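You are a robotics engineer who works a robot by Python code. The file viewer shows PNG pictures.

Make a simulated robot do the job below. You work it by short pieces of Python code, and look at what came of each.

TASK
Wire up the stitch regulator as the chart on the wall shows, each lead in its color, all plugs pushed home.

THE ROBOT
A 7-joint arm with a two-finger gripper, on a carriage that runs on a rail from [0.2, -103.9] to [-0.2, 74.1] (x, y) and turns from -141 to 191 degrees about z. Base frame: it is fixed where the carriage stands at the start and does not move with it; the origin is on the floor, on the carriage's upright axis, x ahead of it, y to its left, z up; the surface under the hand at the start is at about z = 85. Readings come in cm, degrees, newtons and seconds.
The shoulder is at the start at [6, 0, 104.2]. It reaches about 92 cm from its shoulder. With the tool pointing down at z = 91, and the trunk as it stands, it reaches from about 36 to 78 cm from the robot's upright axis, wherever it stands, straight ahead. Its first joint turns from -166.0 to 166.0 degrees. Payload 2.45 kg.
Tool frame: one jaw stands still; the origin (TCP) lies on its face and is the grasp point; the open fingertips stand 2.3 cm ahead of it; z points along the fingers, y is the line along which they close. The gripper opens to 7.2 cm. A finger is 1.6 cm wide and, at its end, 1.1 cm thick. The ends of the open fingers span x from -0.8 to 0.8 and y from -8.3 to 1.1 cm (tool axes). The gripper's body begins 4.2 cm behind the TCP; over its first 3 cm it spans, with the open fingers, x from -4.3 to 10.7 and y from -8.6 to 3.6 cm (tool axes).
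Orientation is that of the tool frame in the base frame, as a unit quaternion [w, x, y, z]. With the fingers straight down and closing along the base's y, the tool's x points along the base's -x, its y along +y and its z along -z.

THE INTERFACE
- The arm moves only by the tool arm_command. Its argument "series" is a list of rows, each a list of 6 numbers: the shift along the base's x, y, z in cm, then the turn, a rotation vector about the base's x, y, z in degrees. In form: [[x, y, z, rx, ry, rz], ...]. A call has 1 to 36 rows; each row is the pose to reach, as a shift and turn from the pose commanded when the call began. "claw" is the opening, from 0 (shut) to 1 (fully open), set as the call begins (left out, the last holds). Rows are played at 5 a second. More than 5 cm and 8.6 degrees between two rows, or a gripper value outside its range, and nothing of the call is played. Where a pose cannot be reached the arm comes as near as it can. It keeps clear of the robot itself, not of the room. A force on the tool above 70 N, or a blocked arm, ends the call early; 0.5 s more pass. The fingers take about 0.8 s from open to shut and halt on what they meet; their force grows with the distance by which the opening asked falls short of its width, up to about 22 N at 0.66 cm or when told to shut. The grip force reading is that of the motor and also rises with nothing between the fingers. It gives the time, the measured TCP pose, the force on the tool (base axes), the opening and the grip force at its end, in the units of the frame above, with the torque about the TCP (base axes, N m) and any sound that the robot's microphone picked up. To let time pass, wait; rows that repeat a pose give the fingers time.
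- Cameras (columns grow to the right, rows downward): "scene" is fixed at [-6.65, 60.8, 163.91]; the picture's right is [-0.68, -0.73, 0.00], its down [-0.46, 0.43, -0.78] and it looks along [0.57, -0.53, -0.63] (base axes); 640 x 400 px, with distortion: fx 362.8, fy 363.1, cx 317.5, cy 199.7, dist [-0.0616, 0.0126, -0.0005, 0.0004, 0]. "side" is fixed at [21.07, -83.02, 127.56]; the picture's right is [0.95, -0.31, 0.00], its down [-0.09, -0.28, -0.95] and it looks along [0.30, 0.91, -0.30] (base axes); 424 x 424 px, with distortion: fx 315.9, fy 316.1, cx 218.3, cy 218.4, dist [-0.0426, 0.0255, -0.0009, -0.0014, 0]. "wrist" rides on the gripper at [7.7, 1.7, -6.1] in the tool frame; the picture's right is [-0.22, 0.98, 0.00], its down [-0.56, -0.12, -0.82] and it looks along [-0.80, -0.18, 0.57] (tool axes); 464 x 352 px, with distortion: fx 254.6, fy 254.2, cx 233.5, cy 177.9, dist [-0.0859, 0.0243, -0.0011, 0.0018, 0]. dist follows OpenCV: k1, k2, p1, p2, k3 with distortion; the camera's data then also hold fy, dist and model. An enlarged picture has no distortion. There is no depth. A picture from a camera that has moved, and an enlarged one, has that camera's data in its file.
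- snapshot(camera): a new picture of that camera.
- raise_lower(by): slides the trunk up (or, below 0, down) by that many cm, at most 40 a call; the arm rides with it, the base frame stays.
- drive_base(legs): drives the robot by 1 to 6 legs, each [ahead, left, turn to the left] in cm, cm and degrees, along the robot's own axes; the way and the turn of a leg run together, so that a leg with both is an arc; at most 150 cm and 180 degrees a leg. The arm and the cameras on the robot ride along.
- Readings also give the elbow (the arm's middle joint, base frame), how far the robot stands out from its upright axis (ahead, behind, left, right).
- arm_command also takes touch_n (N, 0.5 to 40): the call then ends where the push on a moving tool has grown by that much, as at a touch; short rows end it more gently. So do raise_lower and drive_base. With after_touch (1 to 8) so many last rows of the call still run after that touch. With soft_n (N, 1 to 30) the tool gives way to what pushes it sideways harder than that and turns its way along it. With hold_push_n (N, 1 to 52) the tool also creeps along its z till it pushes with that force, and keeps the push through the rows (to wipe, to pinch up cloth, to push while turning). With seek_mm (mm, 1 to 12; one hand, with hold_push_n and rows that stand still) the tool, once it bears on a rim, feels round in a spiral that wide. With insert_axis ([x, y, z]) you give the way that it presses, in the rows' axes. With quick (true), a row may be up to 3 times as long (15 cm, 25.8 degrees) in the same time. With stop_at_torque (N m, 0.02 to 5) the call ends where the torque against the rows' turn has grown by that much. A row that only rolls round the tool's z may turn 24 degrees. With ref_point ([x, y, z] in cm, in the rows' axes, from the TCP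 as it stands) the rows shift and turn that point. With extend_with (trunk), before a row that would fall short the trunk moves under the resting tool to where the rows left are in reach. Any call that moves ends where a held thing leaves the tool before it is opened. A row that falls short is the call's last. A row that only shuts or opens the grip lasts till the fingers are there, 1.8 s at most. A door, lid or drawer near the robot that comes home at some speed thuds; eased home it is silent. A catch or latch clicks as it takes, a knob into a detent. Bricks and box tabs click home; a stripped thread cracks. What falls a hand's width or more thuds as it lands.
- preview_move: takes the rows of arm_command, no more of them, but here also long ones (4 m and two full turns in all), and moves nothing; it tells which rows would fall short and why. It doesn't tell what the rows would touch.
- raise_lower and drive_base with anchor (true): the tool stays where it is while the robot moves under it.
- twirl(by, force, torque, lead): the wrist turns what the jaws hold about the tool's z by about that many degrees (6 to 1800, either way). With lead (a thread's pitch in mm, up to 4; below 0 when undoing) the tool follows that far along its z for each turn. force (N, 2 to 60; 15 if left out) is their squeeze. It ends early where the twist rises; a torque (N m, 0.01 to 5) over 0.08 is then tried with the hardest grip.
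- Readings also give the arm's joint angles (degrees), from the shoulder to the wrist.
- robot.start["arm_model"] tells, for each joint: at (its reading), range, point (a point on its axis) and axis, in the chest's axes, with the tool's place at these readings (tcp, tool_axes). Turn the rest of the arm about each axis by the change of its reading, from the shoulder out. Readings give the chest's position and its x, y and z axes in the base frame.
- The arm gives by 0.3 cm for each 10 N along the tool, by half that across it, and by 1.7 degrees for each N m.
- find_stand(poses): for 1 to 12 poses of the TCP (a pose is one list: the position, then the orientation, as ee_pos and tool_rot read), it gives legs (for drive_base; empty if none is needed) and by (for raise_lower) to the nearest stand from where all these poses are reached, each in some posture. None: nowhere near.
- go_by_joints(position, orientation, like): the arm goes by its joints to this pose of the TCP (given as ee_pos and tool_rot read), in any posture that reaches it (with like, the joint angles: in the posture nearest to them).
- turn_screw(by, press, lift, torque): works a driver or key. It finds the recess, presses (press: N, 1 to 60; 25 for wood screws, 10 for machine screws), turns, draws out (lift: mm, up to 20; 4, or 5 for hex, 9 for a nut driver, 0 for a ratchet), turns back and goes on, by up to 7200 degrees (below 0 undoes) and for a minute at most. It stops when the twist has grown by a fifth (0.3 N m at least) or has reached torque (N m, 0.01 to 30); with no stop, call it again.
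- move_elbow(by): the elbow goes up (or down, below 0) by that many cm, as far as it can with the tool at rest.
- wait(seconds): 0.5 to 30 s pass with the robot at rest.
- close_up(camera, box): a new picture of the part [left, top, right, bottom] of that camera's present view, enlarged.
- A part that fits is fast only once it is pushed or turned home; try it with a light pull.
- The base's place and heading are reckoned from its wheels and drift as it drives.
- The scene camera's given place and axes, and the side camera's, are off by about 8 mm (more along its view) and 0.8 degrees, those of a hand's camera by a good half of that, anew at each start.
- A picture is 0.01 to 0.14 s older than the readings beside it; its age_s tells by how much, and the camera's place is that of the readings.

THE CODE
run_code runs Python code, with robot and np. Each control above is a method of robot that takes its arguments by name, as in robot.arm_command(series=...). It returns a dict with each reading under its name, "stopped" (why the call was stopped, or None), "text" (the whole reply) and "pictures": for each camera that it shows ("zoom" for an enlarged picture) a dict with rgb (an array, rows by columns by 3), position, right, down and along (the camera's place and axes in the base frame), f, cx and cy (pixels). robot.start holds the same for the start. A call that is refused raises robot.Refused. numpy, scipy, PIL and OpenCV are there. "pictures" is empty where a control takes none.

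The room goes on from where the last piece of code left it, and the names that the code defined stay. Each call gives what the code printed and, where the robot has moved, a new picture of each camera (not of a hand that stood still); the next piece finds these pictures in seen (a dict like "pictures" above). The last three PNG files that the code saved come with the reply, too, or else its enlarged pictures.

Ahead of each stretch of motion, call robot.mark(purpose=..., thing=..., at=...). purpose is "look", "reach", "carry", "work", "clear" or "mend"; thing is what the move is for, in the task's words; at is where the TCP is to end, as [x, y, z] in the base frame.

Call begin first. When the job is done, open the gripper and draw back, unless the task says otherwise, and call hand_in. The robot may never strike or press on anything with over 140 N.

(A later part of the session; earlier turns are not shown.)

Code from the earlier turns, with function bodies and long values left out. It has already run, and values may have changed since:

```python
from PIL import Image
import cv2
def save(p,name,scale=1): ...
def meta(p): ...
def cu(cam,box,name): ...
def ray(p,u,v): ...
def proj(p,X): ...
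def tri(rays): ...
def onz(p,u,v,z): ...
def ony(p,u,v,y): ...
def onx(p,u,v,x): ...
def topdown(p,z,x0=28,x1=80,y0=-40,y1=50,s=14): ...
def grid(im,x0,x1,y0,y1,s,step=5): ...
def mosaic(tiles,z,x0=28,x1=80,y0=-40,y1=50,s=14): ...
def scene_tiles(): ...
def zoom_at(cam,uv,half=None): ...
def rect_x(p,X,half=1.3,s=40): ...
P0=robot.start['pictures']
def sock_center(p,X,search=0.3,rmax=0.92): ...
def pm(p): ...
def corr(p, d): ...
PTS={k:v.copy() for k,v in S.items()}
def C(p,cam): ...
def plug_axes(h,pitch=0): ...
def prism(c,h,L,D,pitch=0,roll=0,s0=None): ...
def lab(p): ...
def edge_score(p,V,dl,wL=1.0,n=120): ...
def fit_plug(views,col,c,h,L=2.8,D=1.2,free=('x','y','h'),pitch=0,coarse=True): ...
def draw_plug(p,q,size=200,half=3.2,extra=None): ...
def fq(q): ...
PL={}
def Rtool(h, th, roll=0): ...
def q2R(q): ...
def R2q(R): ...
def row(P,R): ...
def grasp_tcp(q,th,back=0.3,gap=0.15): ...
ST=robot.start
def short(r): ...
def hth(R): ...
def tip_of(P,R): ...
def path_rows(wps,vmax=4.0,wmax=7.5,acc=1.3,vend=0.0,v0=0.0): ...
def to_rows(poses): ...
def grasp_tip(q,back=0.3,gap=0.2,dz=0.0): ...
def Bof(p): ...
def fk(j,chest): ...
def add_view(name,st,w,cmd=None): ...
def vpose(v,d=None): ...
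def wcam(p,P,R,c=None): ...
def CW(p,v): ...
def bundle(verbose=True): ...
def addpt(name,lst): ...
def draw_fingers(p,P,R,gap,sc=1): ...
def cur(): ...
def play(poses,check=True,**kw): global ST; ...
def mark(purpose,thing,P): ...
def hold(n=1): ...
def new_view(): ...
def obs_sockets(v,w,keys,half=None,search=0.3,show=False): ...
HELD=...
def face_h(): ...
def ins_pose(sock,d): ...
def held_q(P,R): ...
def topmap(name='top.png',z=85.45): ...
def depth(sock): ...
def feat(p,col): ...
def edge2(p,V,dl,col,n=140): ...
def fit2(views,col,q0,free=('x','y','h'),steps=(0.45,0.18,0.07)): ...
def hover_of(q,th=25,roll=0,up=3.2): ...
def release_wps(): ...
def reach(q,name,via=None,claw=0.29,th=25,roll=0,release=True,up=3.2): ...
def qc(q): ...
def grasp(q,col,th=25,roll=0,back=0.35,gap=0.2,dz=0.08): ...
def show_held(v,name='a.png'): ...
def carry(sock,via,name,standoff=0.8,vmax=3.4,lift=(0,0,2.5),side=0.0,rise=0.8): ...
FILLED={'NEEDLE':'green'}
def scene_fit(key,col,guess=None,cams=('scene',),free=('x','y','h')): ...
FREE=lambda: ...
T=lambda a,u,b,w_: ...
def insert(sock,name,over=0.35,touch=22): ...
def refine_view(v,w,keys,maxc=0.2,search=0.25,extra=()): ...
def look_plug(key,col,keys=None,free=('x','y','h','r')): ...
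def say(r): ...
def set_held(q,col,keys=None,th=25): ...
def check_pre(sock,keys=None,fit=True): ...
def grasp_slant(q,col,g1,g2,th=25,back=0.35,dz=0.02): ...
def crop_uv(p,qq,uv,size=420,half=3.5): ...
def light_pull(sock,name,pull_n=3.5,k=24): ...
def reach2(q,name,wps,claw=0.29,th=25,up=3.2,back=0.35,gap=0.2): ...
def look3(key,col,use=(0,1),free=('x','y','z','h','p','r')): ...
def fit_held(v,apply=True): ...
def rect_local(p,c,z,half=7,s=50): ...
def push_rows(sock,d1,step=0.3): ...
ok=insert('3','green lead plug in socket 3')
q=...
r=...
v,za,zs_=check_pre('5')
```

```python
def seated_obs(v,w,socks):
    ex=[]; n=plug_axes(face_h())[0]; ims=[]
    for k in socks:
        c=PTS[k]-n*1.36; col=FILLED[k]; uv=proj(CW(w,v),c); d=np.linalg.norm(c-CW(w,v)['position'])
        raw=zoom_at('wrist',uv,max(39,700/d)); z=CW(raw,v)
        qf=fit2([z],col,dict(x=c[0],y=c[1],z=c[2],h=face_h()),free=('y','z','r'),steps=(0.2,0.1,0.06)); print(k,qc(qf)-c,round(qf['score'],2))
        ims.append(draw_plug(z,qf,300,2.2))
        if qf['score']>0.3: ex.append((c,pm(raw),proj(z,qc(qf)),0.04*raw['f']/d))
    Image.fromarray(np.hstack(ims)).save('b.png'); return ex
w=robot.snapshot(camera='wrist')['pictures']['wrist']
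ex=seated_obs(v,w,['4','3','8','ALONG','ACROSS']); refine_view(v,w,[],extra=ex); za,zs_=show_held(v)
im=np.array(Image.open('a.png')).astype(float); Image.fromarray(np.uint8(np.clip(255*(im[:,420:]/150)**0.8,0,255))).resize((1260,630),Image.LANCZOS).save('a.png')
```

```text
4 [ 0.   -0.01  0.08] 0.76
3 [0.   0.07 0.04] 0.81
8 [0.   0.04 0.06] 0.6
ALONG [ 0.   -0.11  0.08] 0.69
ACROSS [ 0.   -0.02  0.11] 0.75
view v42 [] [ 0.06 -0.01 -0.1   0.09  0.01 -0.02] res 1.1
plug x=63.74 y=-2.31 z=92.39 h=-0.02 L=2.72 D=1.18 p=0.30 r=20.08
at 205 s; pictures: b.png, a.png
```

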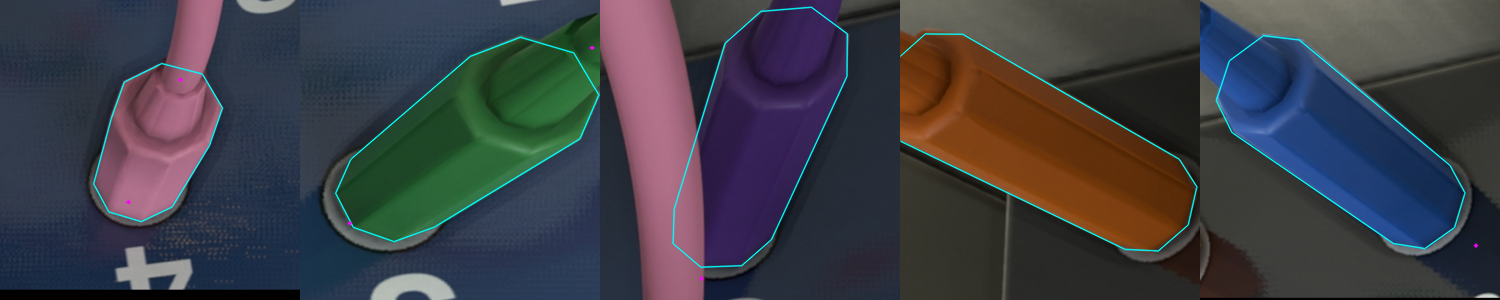

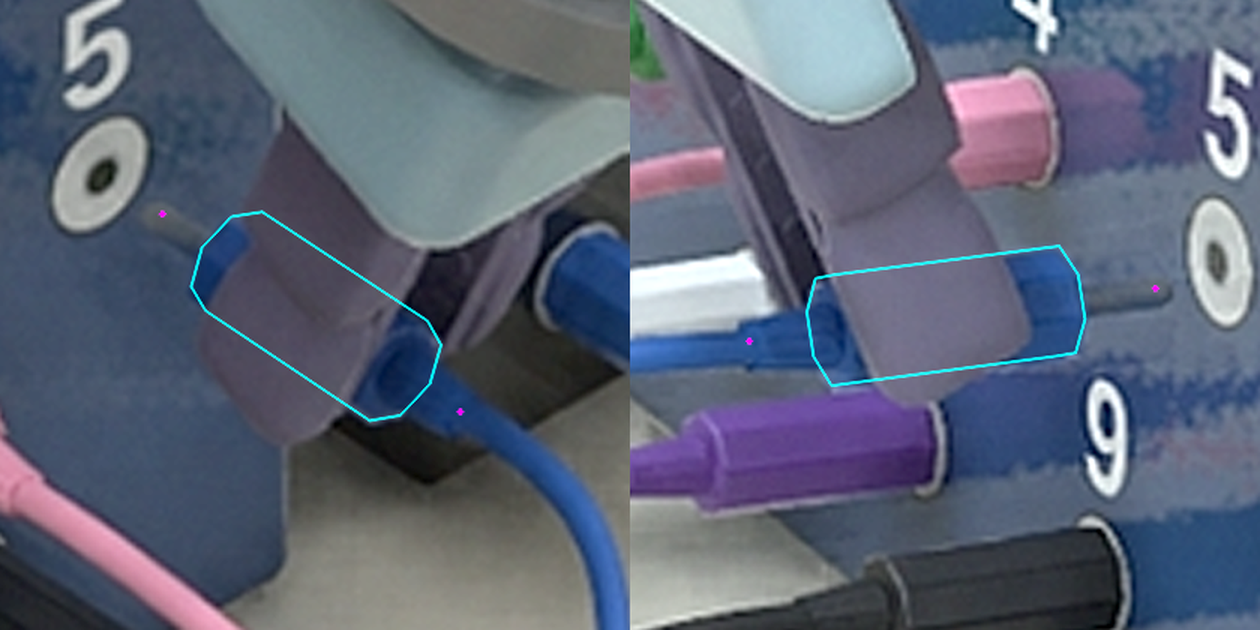

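```python
HELD['c']=HELD['c']+cur()[1].T@np.array([0,0.03,-0.05])
ok=insert('5','blue lead plug in socket 5')
if ok and ST['mean force'][0]>1:
    q=scene_fit('whiteL','white',(37.7,38.9,88),cams=('scene',))
    r=reach(PL['whiteL'],'white lead plug',via=[((54,5,99),(22,25,0)),((42,26,96),(75,25,0))])
    q=look_plug('whiteL','white',keys=[])
```

```text
clock: 206.9 | ee_pos: [64.28, -1.6, 94.76] | wrist_force: [-11.5, 0.0, -1.5] | mean force: [-11.27, -1.0, -1.68] | wrist_torque: [-0.02, 0.24, -0.08] | finger_gap: 1.16 | grasp_force: 21.7 | joint angles: [13.4, 38.4, 16.3, 103.5, -36.3, 20.5, 20.1] | elbow: [33.55, -5.56, 133.73] | heard: snap
clock: 207.8 | ee_pos: [64.3, -1.68, 94.66] | wrist_force: [3.6, -0.1, -2.0] | mean force: [1.65, 0.4, -3.6] | wrist_torque: [0.03, 0.03, 0.04] | finger_gap: 1.16 | grasp_force: 22.1 | joint angles: [13.1, 38.0, 15.7, 104.5, -36.3, 18.3, 21.0] | elbow: [33.42, -5.42, 134.11]
whiteL L=2.72 D=1.19 p=0.00 r=0.00 z=85.74 x=37.65 y=38.81 h=87.45 score=0.36
20 rows
clock: 212.9 | ee_pos: [36.44, 36.28, 90.6] | wrist_force: [-0.7, 0.0, 0.8] | wrist_torque: [0.0, -0.02, 0.03] | finger_gap: 2.09 | grasp_force: 0.0 | joint angles: [-16.7, 39.1, 35.0, 124.1, -45.2, 6.5, -4.3] | elbow: [32.27, 10.26, 133.55]
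fixed L=2.72 D=1.19 p=0.00 r=0.00 z=85.74 x=37.65 y=38.81 h=87.45 score=0.36
wrist L=2.72 D=1.19 p=0.00 r=-19.23 z=85.74 x=37.71 y=38.83 h=87.01 score=0.54
view v43 [] [-0.04  0.   -0.01 -0.    0.01  0.  ] res 0.3
at 213 s; pictures: scene, wrist, side, b.png, a.png
```

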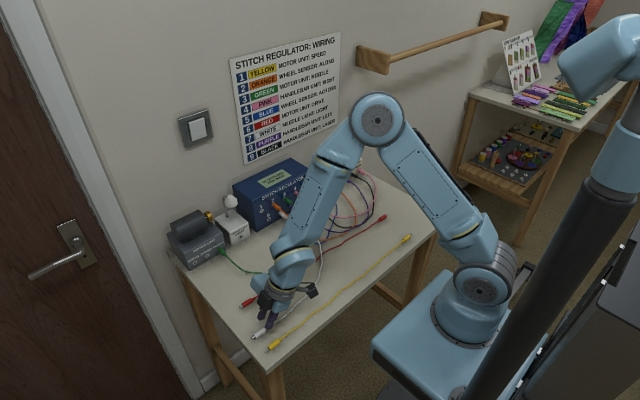

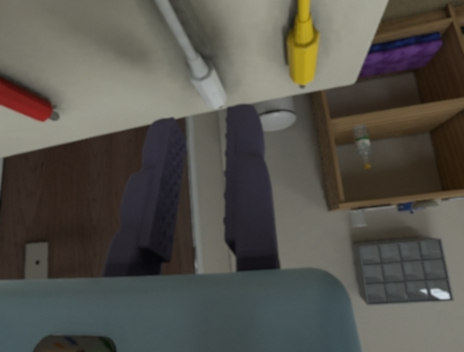

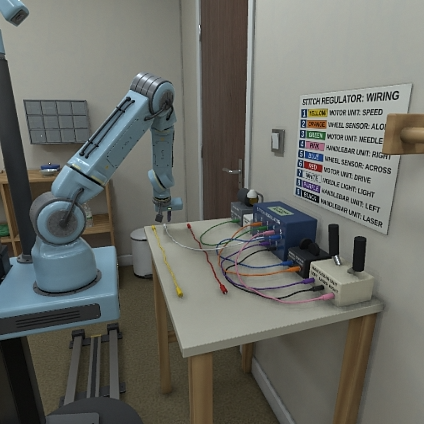

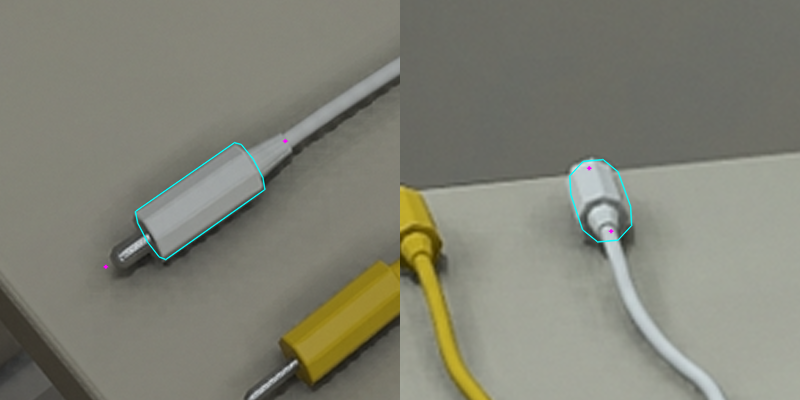

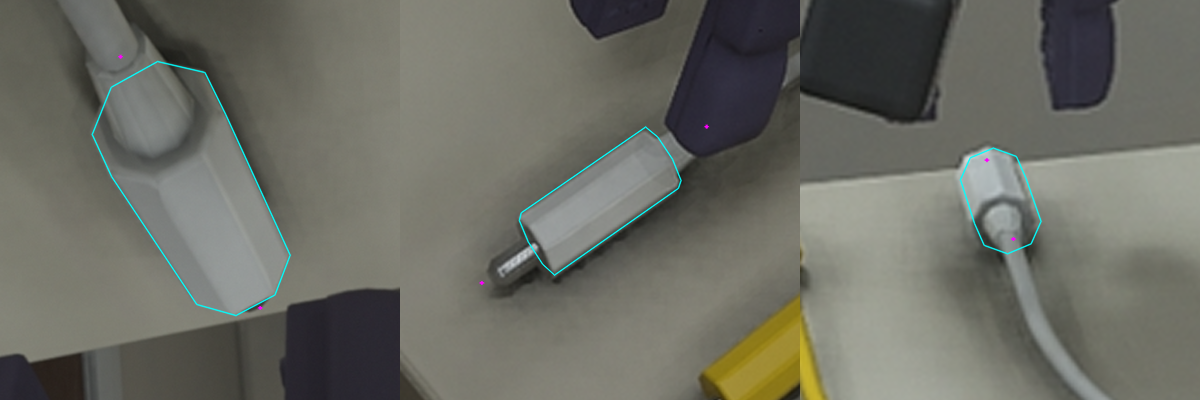

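```python
r=grasp(q,'white',dz=0.0)
if not r['stopped'] and 0.95<r['finger_gap']<1.3:
    set_held(q,'white',keys=[])
    r=carry('LIGHT',[((44,33,95),52),((55,26,94),8)],'white lead plug to NEEDLE LIGHT: LIGHT',lift=(0.3,-0.3,2.5),side=0.0,rise=1.0)
    v,za,zs_=check_pre('LIGHT'); topmap()
```

```text
clock: 214.8 | ee_pos: [36.95, 37.62, 87.68] | wrist_force: [-0.2, -0.2, 0.2] | wrist_torque: [0.0, 0.0, -0.01] | finger_gap: 2.09 | grasp_force: 0.0 | joint angles: [-22.4, 42.5, 28.8, 121.7, -44.8, 2.5, -2.7] | elbow: [32.93, 12.88, 131.84]
clock: 215.6 | ee_pos: [36.94, 37.62, 87.67] | wrist_force: [-0.9, 0.3, -0.3] | mean force: [0.14, 0.44, -0.09] | wrist_torque: [-0.01, 0.04, -0.03] | finger_gap: 1.15 | grasp_force: 21.8 | joint angles: [-22.4, 42.5, 28.8, 121.7, -44.8, 2.6, -2.7] | elbow: [32.93, 12.88, 131.84]
in-hand shift (left, up, pitch, yaw, roll) [-0.03 -0.04  0.79 -0.08 -0.12] -0.257 -0.274
held [-0.3  -0.56  2.27] [-0.91 -0.    0.42]
plug x=37.46 y=38.82 z=85.73 h=87.39 L=2.72 D=1.18 p=0.00 r=-19.35
19 rows
clock: 219.8 | ee_pos: [62.71, 24.81, 89.02] | wrist_force: [-0.3, 0.2, 0.0] | wrist_torque: [0.03, 0.0, -0.02] | finger_gap: 1.15 | grasp_force: 21.7 | joint angles: [-32.2, 47.3, -8.3, 95.9, -24.0, 18.1, 40.9] | elbow: [33.57, 16.58, 129.29]
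view v45 ['1', '6'] [-0.02 -0.04  0.05 -0.01 -0.01 -0.01] res 0.2
in-hand shift (left, up, pitch, yaw, roll) [-0.02 -0.03  0.6  -0.12 -0.69] -0.154 -0.164
plug x=63.90 y=24.27 z=87.21 h=0.20 L=2.72 D=1.18 p=0.13 r=-19.35
socket [67.01 24.36 87.27]
at 220 s; pictures: scene, wrist, side, a.png, top.png
```

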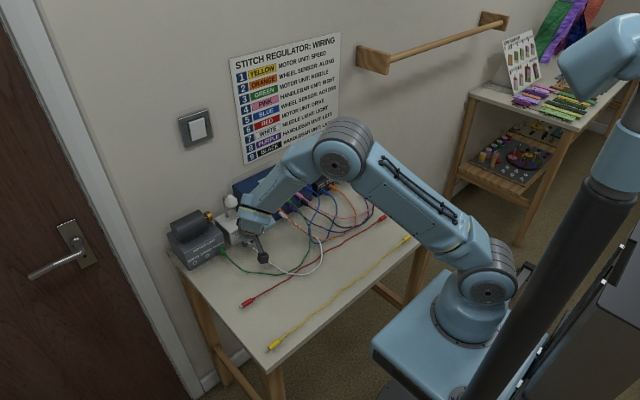

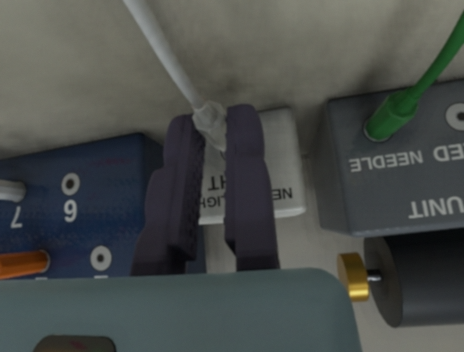

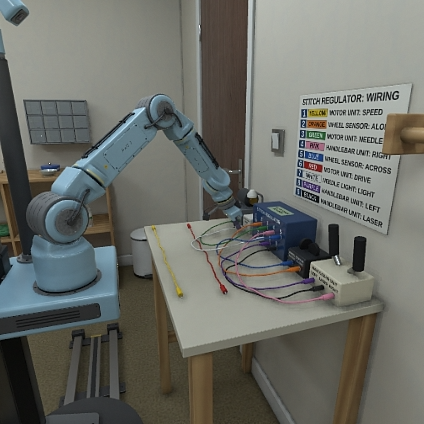

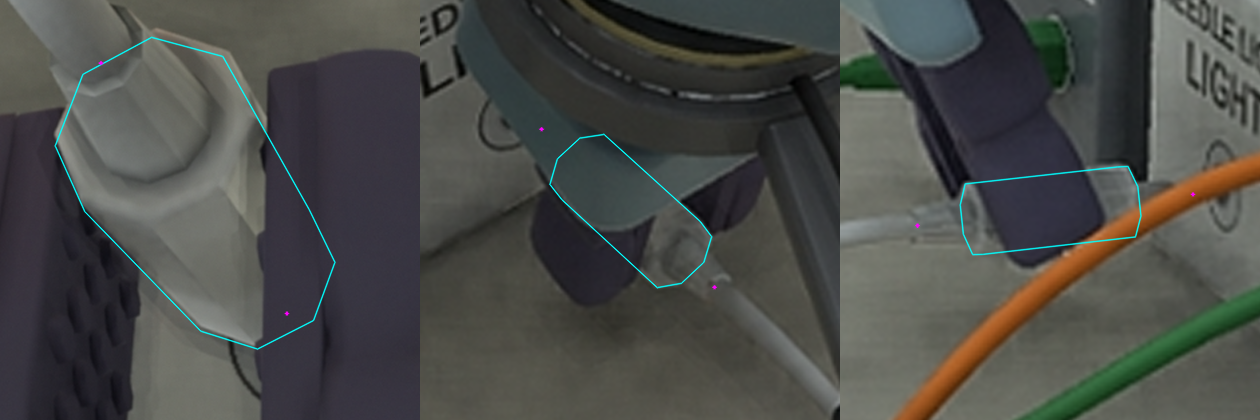

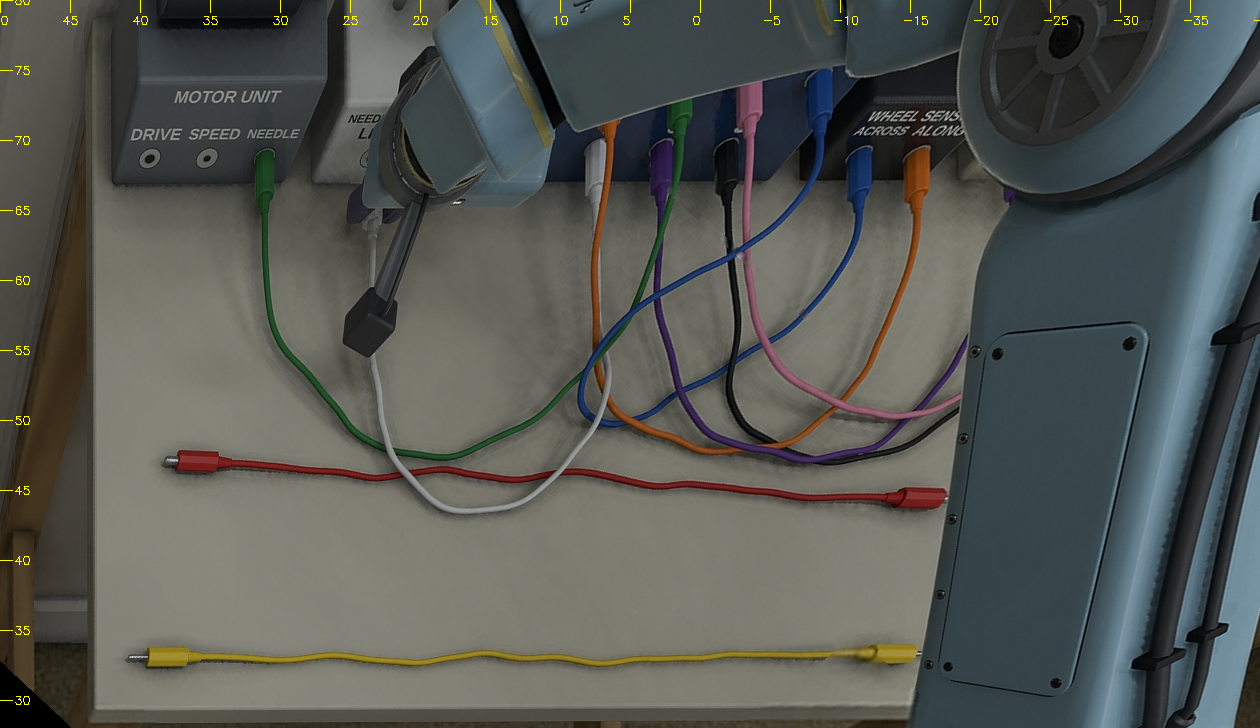

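```python
ok=insert('LIGHT','white lead plug in NEEDLE LIGHT: LIGHT')
if ok and ST['mean force'][0]>1:
    q=scene_fit('redR','red',(44.3,-15.4,-92),cams=('side',))
    r=reach(PL['redR'],'red lead plug',via=[((54,17,97),(-15,26,0)),((46,-3,97),(-70,31,0))],th=32)
    q=scene_fit('redR','red',cams=('side',))
    q=look_plug('redR','red',keys=[])
```

```text
clock: 221.9 | ee_pos: [64.48, 24.8, 89.32] | wrist_force: [-9.3, -1.0, 0.7] | mean force: [-8.59, -1.42, 0.81] | wrist_torque: [-0.04, 0.11, -0.11] | finger_gap: 1.15 | grasp_force: 21.5 | joint angles: [-29.4, 48.8, -5.3, 91.4, -26.7, 22.2, 39.8] | elbow: [34.92, 15.9, 128.2] | heard: snap
clock: 222.8 | ee_pos: [64.47, 24.8, 89.31] | wrist_force: [-0.4, -3.2, -1.6] | mean force: [-0.9, -2.4, -2.22] | wrist_torque: [-0.02, 0.09, -0.09] | finger_gap: 1.15 | grasp_force: 22.3 | joint angles: [-29.8, 48.7, -5.8, 91.7, -26.7, 21.5, 40.3] | elbow: [34.95, 16.23, 128.39]
clock: 223.8 | ee_pos: [64.45, 24.79, 89.29] | wrist_force: [6.1, -2.6, -2.7] | mean force: [5.17, -0.85, -2.41] | wrist_torque: [-0.04, -0.06, 0.0] | finger_gap: 1.15 | grasp_force: 21.9 | joint angles: [-30.0, 48.5, -6.1, 92.1, -26.6, 20.8, 40.6] | elbow: [34.62, 15.97, 128.31]
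redR L=2.72 D=1.19 p=0.00 r=0.00 z=85.74 x=44.23 y=-15.28 h=-91.78 score=0.62
21 rows
clock: 229.0 | ee_pos: [45.18, -11.83, 90.38] | wrist_force: [0.2, 0.3, -0.5] | wrist_torque: [0.0, 0.01, 0.0] | finger_gap: 2.08 | grasp_force: 0.1 | joint angles: [-32.1, 44.3, -46.0, 128.0, -11.1, 19.1, 89.0] | elbow: [33.37, 14.09, 131.48]
redR L=2.72 D=1.19 p=0.00 r=0.00 z=85.74 x=44.24 y=-15.28 h=-91.53 score=0.62
fixed L=2.72 D=1.19 p=0.00 r=0.00 z=85.74 x=44.24 y=-15.28 h=-91.53 score=0.62
wrist L=2.72 D=1.19 p=0.00 r=17.10 z=85.74 x=44.28 y=-15.27 h=-92.47 score=0.75
view v46 [] [-0.03  0.    0.01 -0.    0.   -0.  ] res 0.3
at 229 s; pictures: scene, wrist, side, b.png, a.png
```

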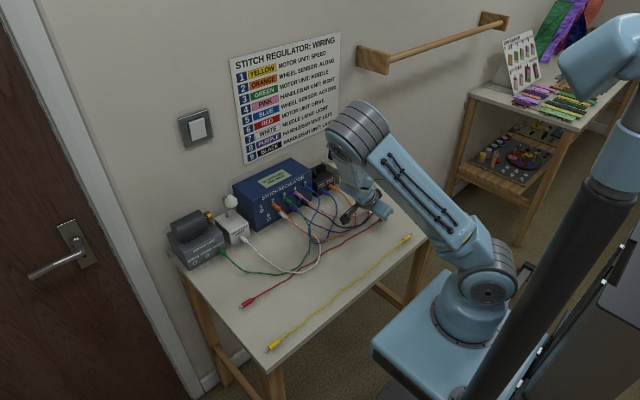

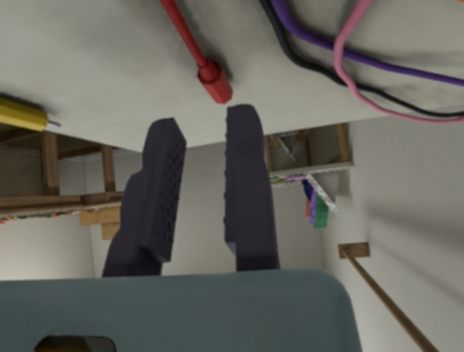

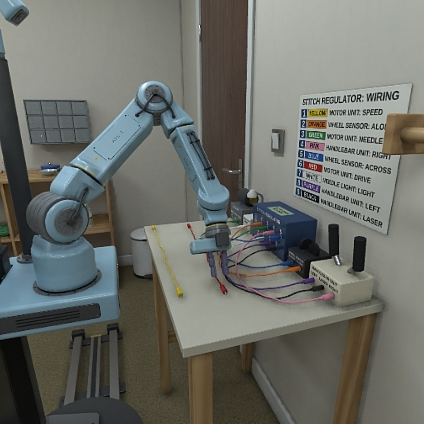

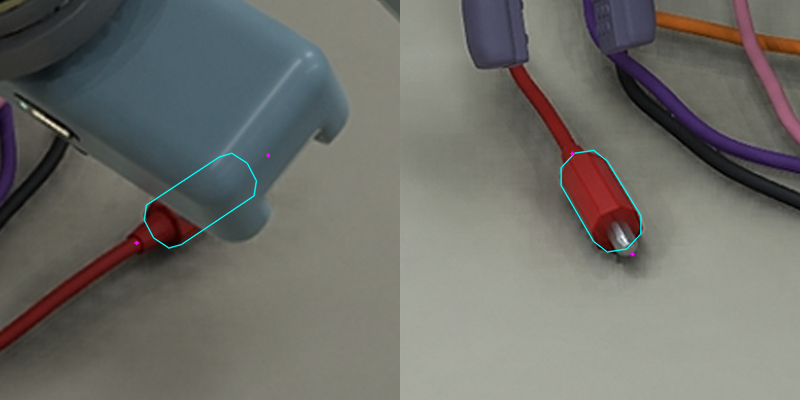

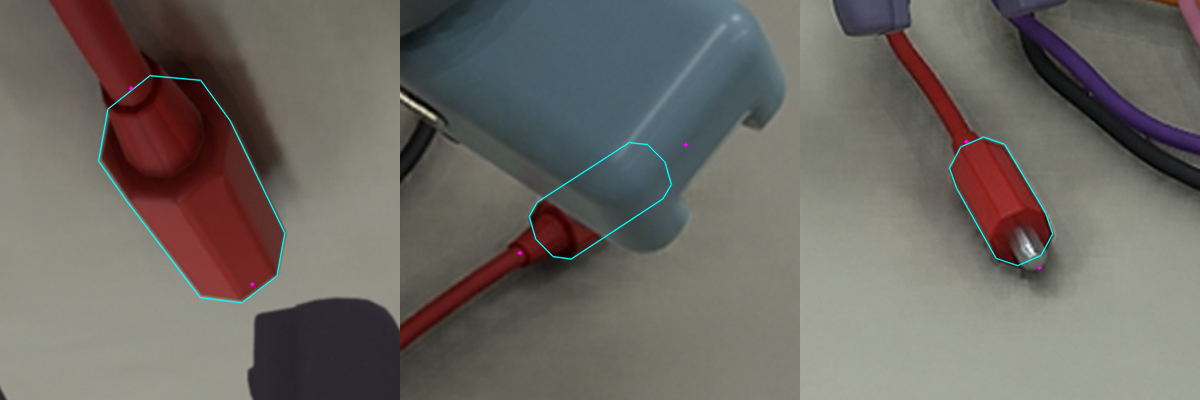

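```python
r=grasp(q,'red',th=32,dz=0.06,back=0.48)
if not r['stopped'] and 0.95<r['finger_gap']<1.3:
    set_held(q,'red',keys=[])
    r=carry('6',[((41,-8,97),-65),((39.5,4,104),-25),((46,14,102),0),((55,15.6,94),0)],'red lead plug to regulator socket 6',lift=(-0.3,0.3,2.5),side=0.7,rise=0.9)
    v,za,zs_=check_pre('6'); topmap()
```

```text
clock: 231.0 | ee_pos: [44.95, -13.83, 87.46] | wrist_force: [0.9, 0.8, 0.1] | wrist_torque: [0.01, 0.0, -0.02] | finger_gap: 2.08 | grasp_force: 0.2 | joint angles: [-27.4, 48.2, -43.5, 128.0, -8.9, 13.1, 89.6] | elbow: [35.73, 12.31, 129.16]
clock: 232.0 | ee_pos: [44.96, -13.82, 87.46] | wrist_force: [-0.7, -0.5, -0.5] | mean force: [-0.01, 0.0, 0.16] | wrist_torque: [0.01, -0.01, -0.02] | finger_gap: 1.11 | grasp_force: 21.8 | joint angles: [-27.4, 48.2, -43.5, 128.0, -8.9, 13.1, 89.6] | elbow: [35.73, 12.31, 129.16]
in-hand shift (left, up, pitch, yaw, roll) [-0.03  0.03  1.84 -0.56  8.12] -0.229 -0.375
held [-0.35 -0.56  2.24] [-0.85 -0.    0.53]
plug x=44.38 y=-15.29 z=85.78 h=-91.81 L=2.72 D=1.18 p=-0.00 r=25.22
25 rows
clock: 237.8 | ee_pos: [62.58, 14.13, 89.48] | wrist_force: [0.7, 0.7, -0.2] | wrist_torque: [0.0, 0.0, -0.01] | finger_gap: 1.16 | grasp_force: 21.9 | joint angles: [-28.5, 43.6, -16.2, 109.3, -16.7, -2.8, 38.1] | elbow: [33.53, 13.8, 131.09]
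view v48 ['1'] [ 0.   -0.04 -0.03  0.    0.   -0.01] res 0.2
in-hand shift (left, up, pitch, yaw, roll) [ 0.01  0.    1.22 -0.34 -2.96] -0.337 -0.404
plug x=64.00 y=13.53 z=87.76 h=-0.11 L=2.72 D=1.18 p=-0.01 r=22.26
socket [67.06 13.6  87.87]
at 238 s; pictures: scene, wrist, side, a.png, top.png
```

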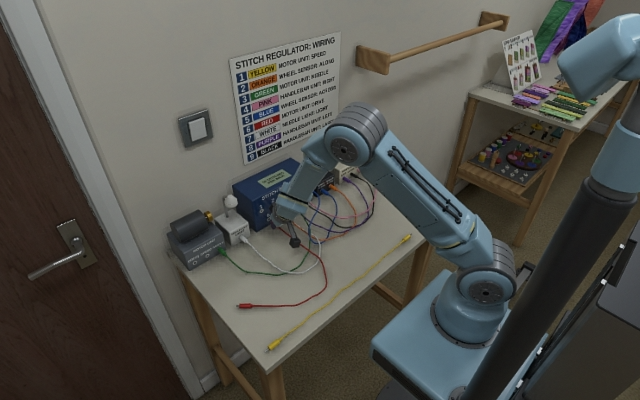

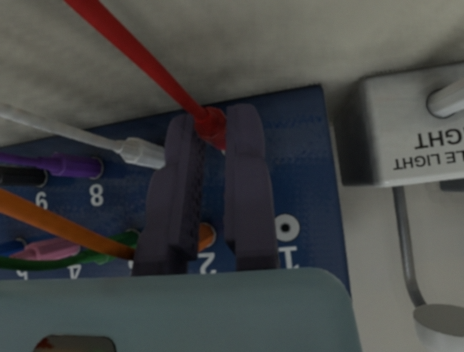

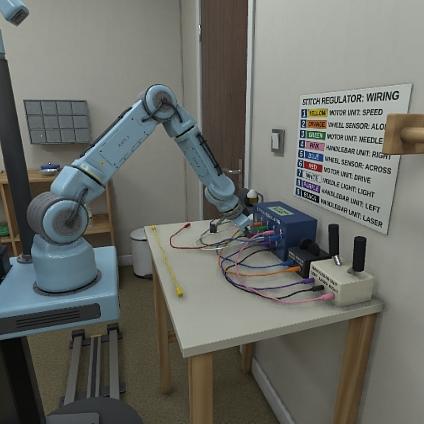

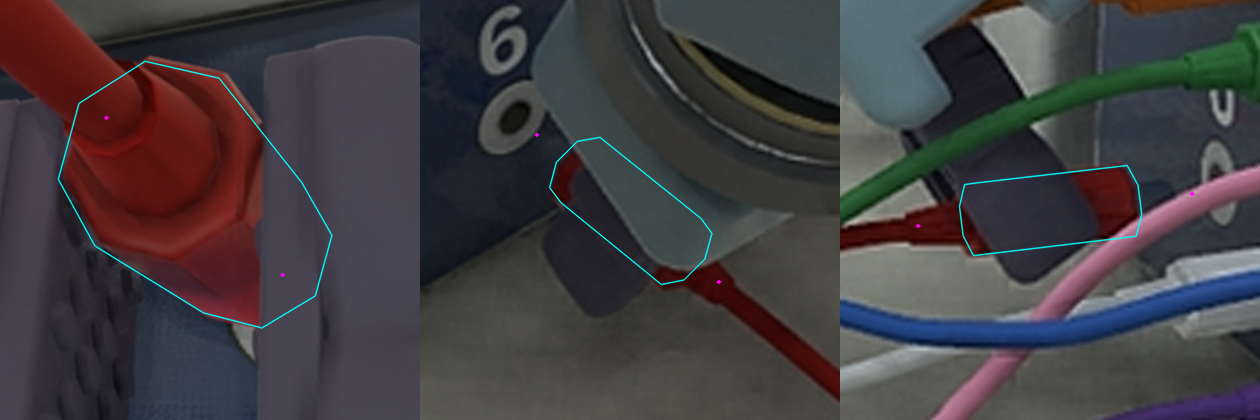

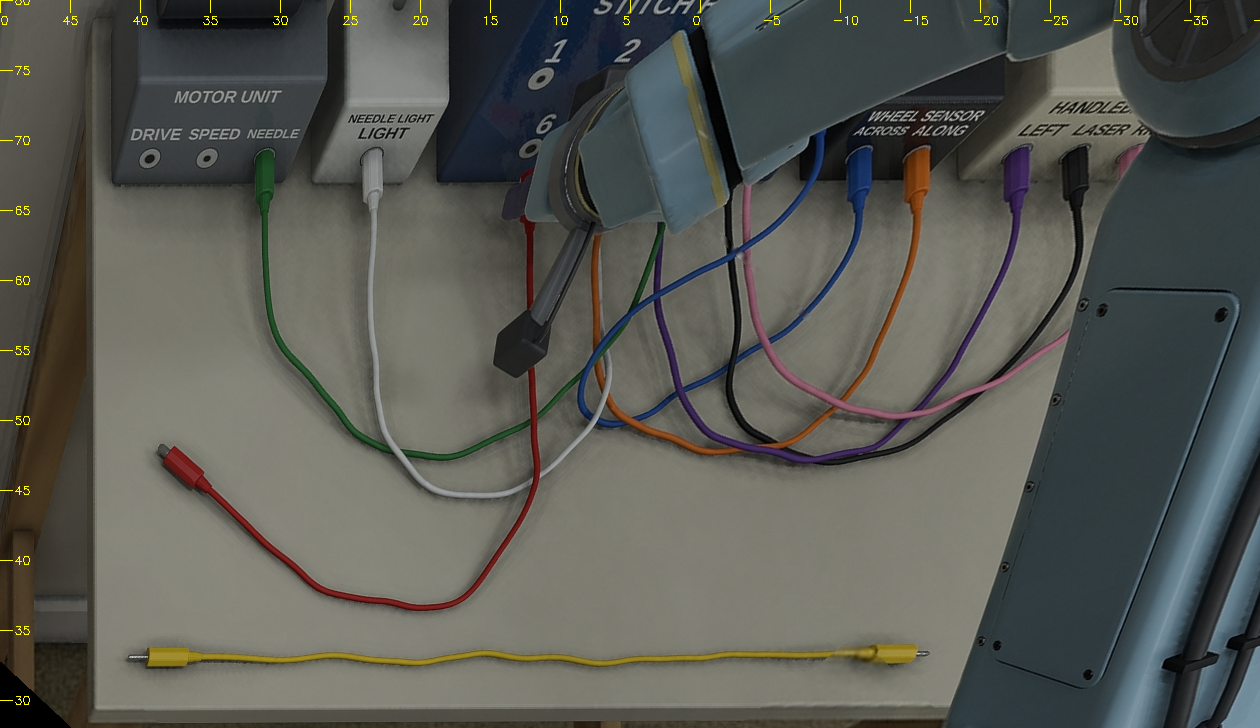

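```python
ok=insert('6','red lead plug in socket 6')
q=scene_fit('redL','red',(46.4,37.2,50),cams=('scene',))
save(zoom_at('side',proj(C(P0['side'],'side'),PTS['2']+[-3,0,-2])),'a.png',2)
```

```text
clock: 240.0 | ee_pos: [64.02, 14.11, 89.59] | wrist_force: [-9.6, -1.9, -1.5] | mean force: [-9.44, -2.21, -1.49] | wrist_torque: [-0.04, 0.21, -0.16] | finger_gap: 1.16 | grasp_force: 21.7 | joint angles: [-25.6, 44.4, -13.3, 105.4, -18.5, 1.2, 36.2] | elbow: [34.62, 12.62, 130.68] | heard: snap
clock: 240.9 | ee_pos: [64.01, 14.11, 89.56] | wrist_force: [1.5, -2.8, -1.3] | mean force: [1.45, -2.83, -2.09] | wrist_torque: [-0.12, 0.06, -0.07] | finger_gap: 1.16 | grasp_force: 21.8 | joint angles: [-26.3, 44.4, -14.2, 105.9, -18.1, 0.1, 36.6] | elbow: [34.34, 13.16, 130.46]
redL L=2.72 D=1.19 p=0.00 r=0.00 z=85.74 x=46.46 y=37.04 h=46.61 score=0.70
at 241 s; pictures: scene, wrist, side, b.png, a.png
```

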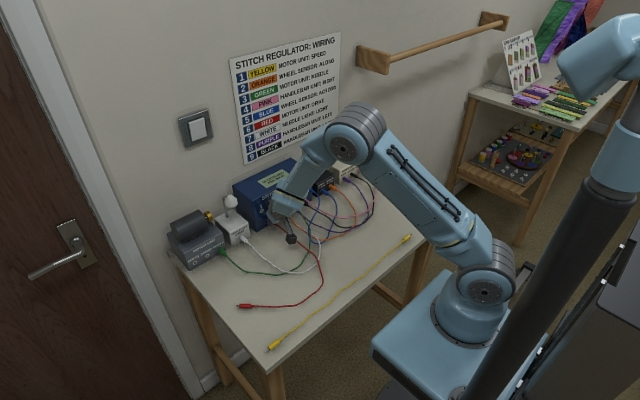

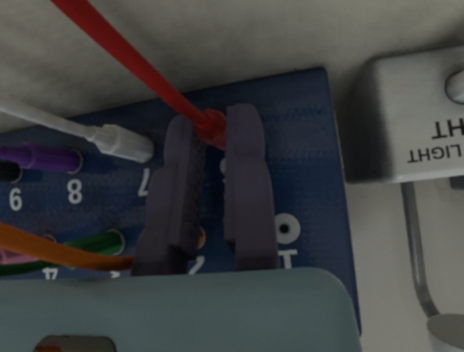

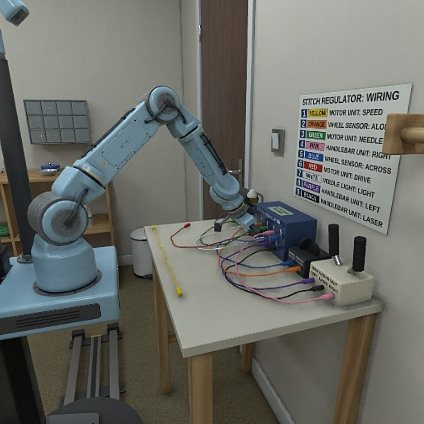

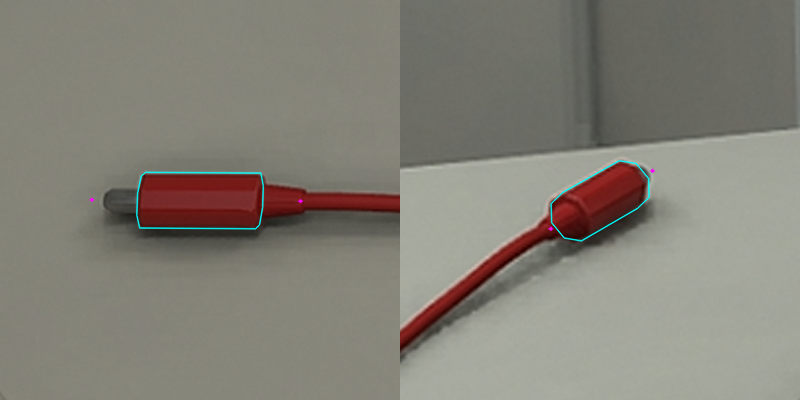

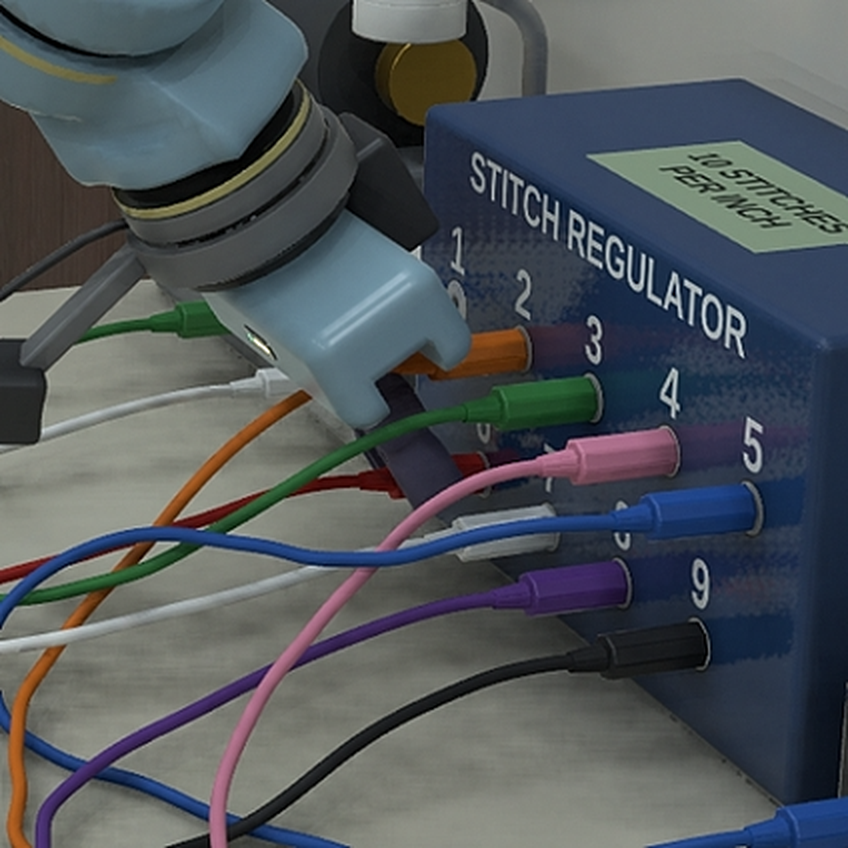

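```python
r=reach(PL['redL'],'red lead plug',via=[((54,22,95),(15,27,0))],claw=0.245)
q=look_plug('redL','red')
```

```text
15 rows
clock: 245.0 | ee_pos: [44.17, 35.69, 90.71] | wrist_force: [0.1, 0.1, -0.6] | wrist_torque: [-0.02, 0.0, 0.01] | finger_gap: 1.77 | grasp_force: 0.0 | joint angles: [-39.5, 36.3, 3.8, 118.0, -26.2, 0.8, 21.0] | elbow: [26.94, 17.41, 134.72]
fixed L=2.72 D=1.19 p=0.00 r=0.00 z=85.74 x=46.46 y=37.04 h=46.61 score=0.70
wrist L=2.72 D=1.19 p=0.00 r=-10.90 z=85.74 x=46.19 y=36.85 h=47.08 score=0.73
view v49 ['SPEED'] [0.08 0.09 0.04 0.01 0.05 0.07] res 1.9
at 245 s; pictures: scene, wrist, side, a.png
```

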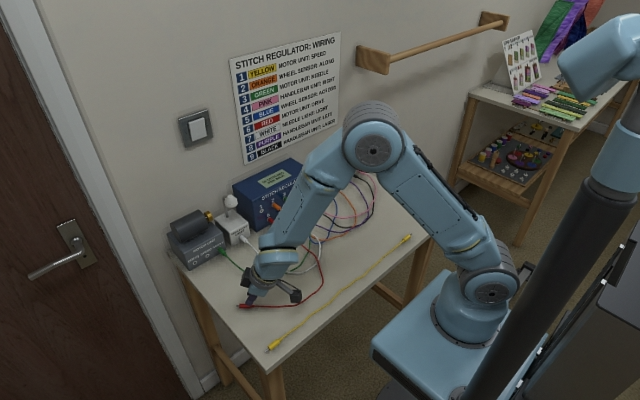

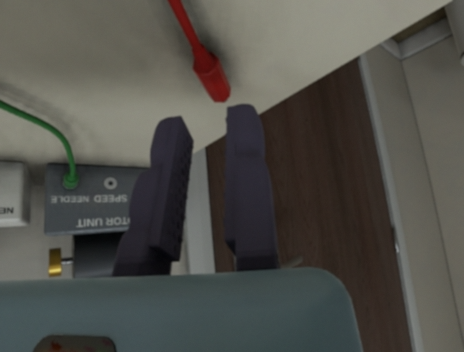

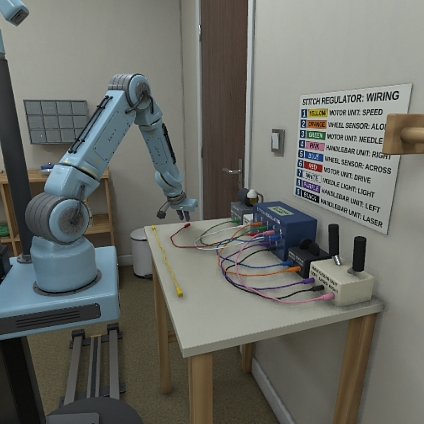

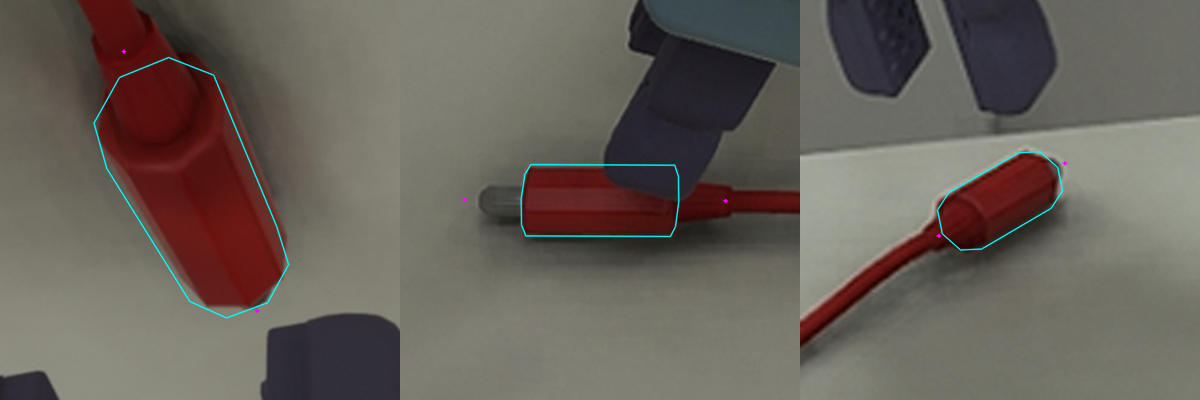

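```python
PL['redL']['r']=-11
q=look3('redL','red',free=('x','y','h','r'))
if q['score']>0.5 and np.linalg.norm(qc(q)-qc(PL['redL']))<0.4:
    r=grasp(q,'red',dz=0.0,gap=0.28)
    if not r['stopped'] and 0.95<r['finger_gap']<1.3:
        set_held(q,'red')
        r=carry('DRIVE',[((53,39.5,92),12)],'red lead plug to MOTOR UNIT: DRIVE',lift=(0.4,0.3,2.2),side=0.0,rise=0.9)
        v,za,zs_=check_pre('DRIVE'); topmap()
```

```text
view v50 ['SPEED'] [-0.01  0.04 -0.02  0.01  0.02  0.03] res 0.2
L=2.72 D=1.19 p=0.00 r=15.40 z=85.74 x=46.39 y=37.06 h=45.67 score=0.50
clock: 246.9 | ee_pos: [44.88, 36.82, 87.61] | wrist_force: [0.1, 0.5, 0.5] | wrist_torque: [-0.03, 0.02, -0.01] | finger_gap: 1.77 | grasp_force: 0.2 | joint angles: [-42.1, 41.0, 1.2, 115.5, -24.6, -1.5, 22.2] | elbow: [27.66, 19.78, 132.53]
clock: 247.7 | ee_pos: [44.88, 36.82, 87.61] | wrist_force: [0.9, 0.4, -1.0] | mean force: [0.34, 0.24, 0.17] | wrist_torque: [-0.05, 0.03, -0.02] | finger_gap: 1.15 | grasp_force: 22.1 | joint angles: [-42.5, 41.0, 0.8, 115.5, -24.2, -1.5, 22.5] | elbow: [27.69, 19.89, 132.26]
view v51 ['SPEED'] [-0.    0.05  0.02  0.   -0.01  0.04] res 0.2
in-hand shift (left, up, pitch, yaw, roll) [-0.02 -0.08  1.33 -0.4   2.94] -0.326 -0.471
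held [-0.26 -0.56  2.29] [-0.91  0.    0.42]
plug x=46.07 y=37.37 z=85.70 h=45.68 L=2.72 D=1.18 p=-0.00 r=18.34
12 rows
clock: 250.5 | ee_pos: [62.49, 40.14, 89.14] | wrist_force: [-0.2, 1.3, 0.1] | wrist_torque: [-0.03, -0.01, -0.02] | finger_gap: 1.15 | grasp_force: 22.1 | joint angles: [-46.3, 57.0, -13.2, 73.3, -18.1, 36.6, 37.4] | elbow: [31.35, 25.43, 123.19]
in-hand shift (left, up, pitch, yaw, roll) [-0.02 -0.06  1.06 -0.59 -1.  ] -0.343 -0.501
plug x=63.76 y=39.72 z=87.23 h=0.77 L=2.72 D=1.18 p=-0.05 r=17.34
socket [66.94 39.85 87.27]
at 250 s; pictures: scene, wrist, side, a.png, top.png
```

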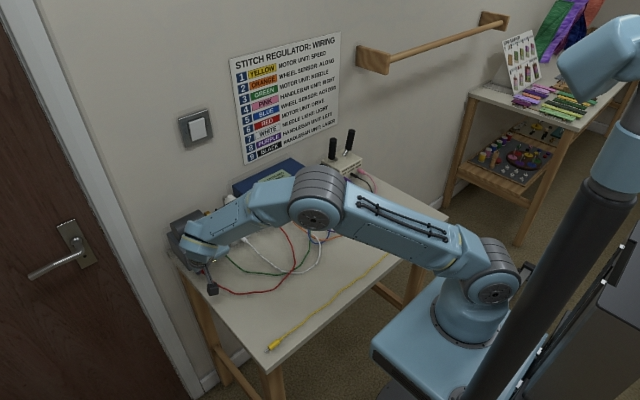

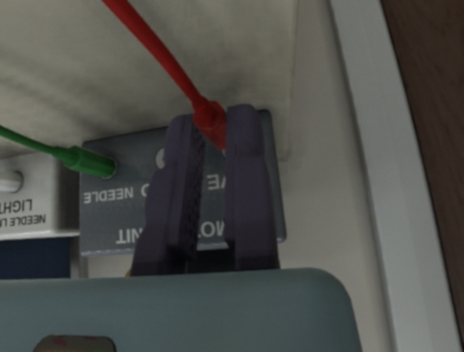

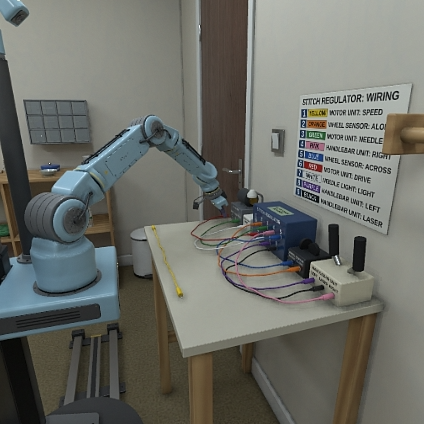

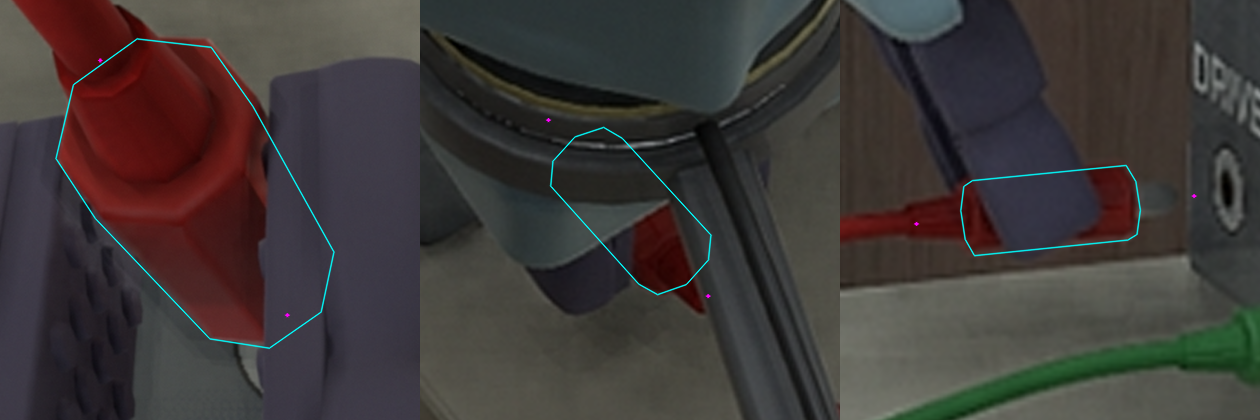

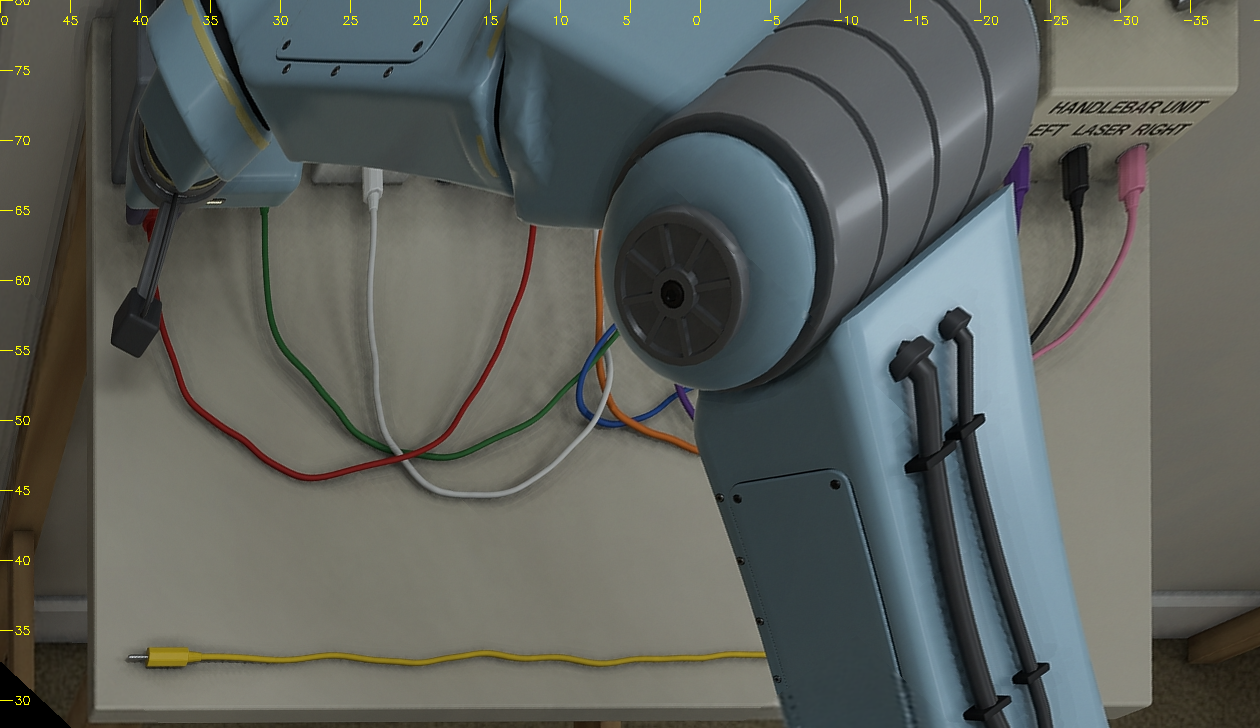

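```python
w=robot.snapshot(camera='wrist')['pictures']['wrist']
ex=seated_obs(v,w,['NEEDLE']); refine_view(v,w,[],extra=ex); za,zs_=show_held(v)
z=CW(zoom_at('wrist',(200,150),70),v); im=z['rgb'].copy(); an=np.linspace(0,2*np.pi,40)
for k in ('SPEED','DRIVE'):
    for rr in (0.73,):
        uv=proj(z,PTS[k]+np.c_[0*an,np.cos(an),np.sin(an)]*rr)
        for p_ in uv: cv2.circle(im,tuple(np.int32(np.round(p_))),1,(255,255,0),-1)
Image.fromarray(im).resize((928,708),Image.LANCZOS).save('c.png')
```

```text
NEEDLE [ 0.    0.04 -0.02] 0.76
view v52 [] [-0.01 -0.02  0.02 -0.01 -0.   -0.01] res 0.1
plug x=63.75 y=39.70 z=87.25 h=0.77 L=2.72 D=1.18 p=-0.05 r=17.34
at 250 s; pictures: b.png, a.png, c.png
```

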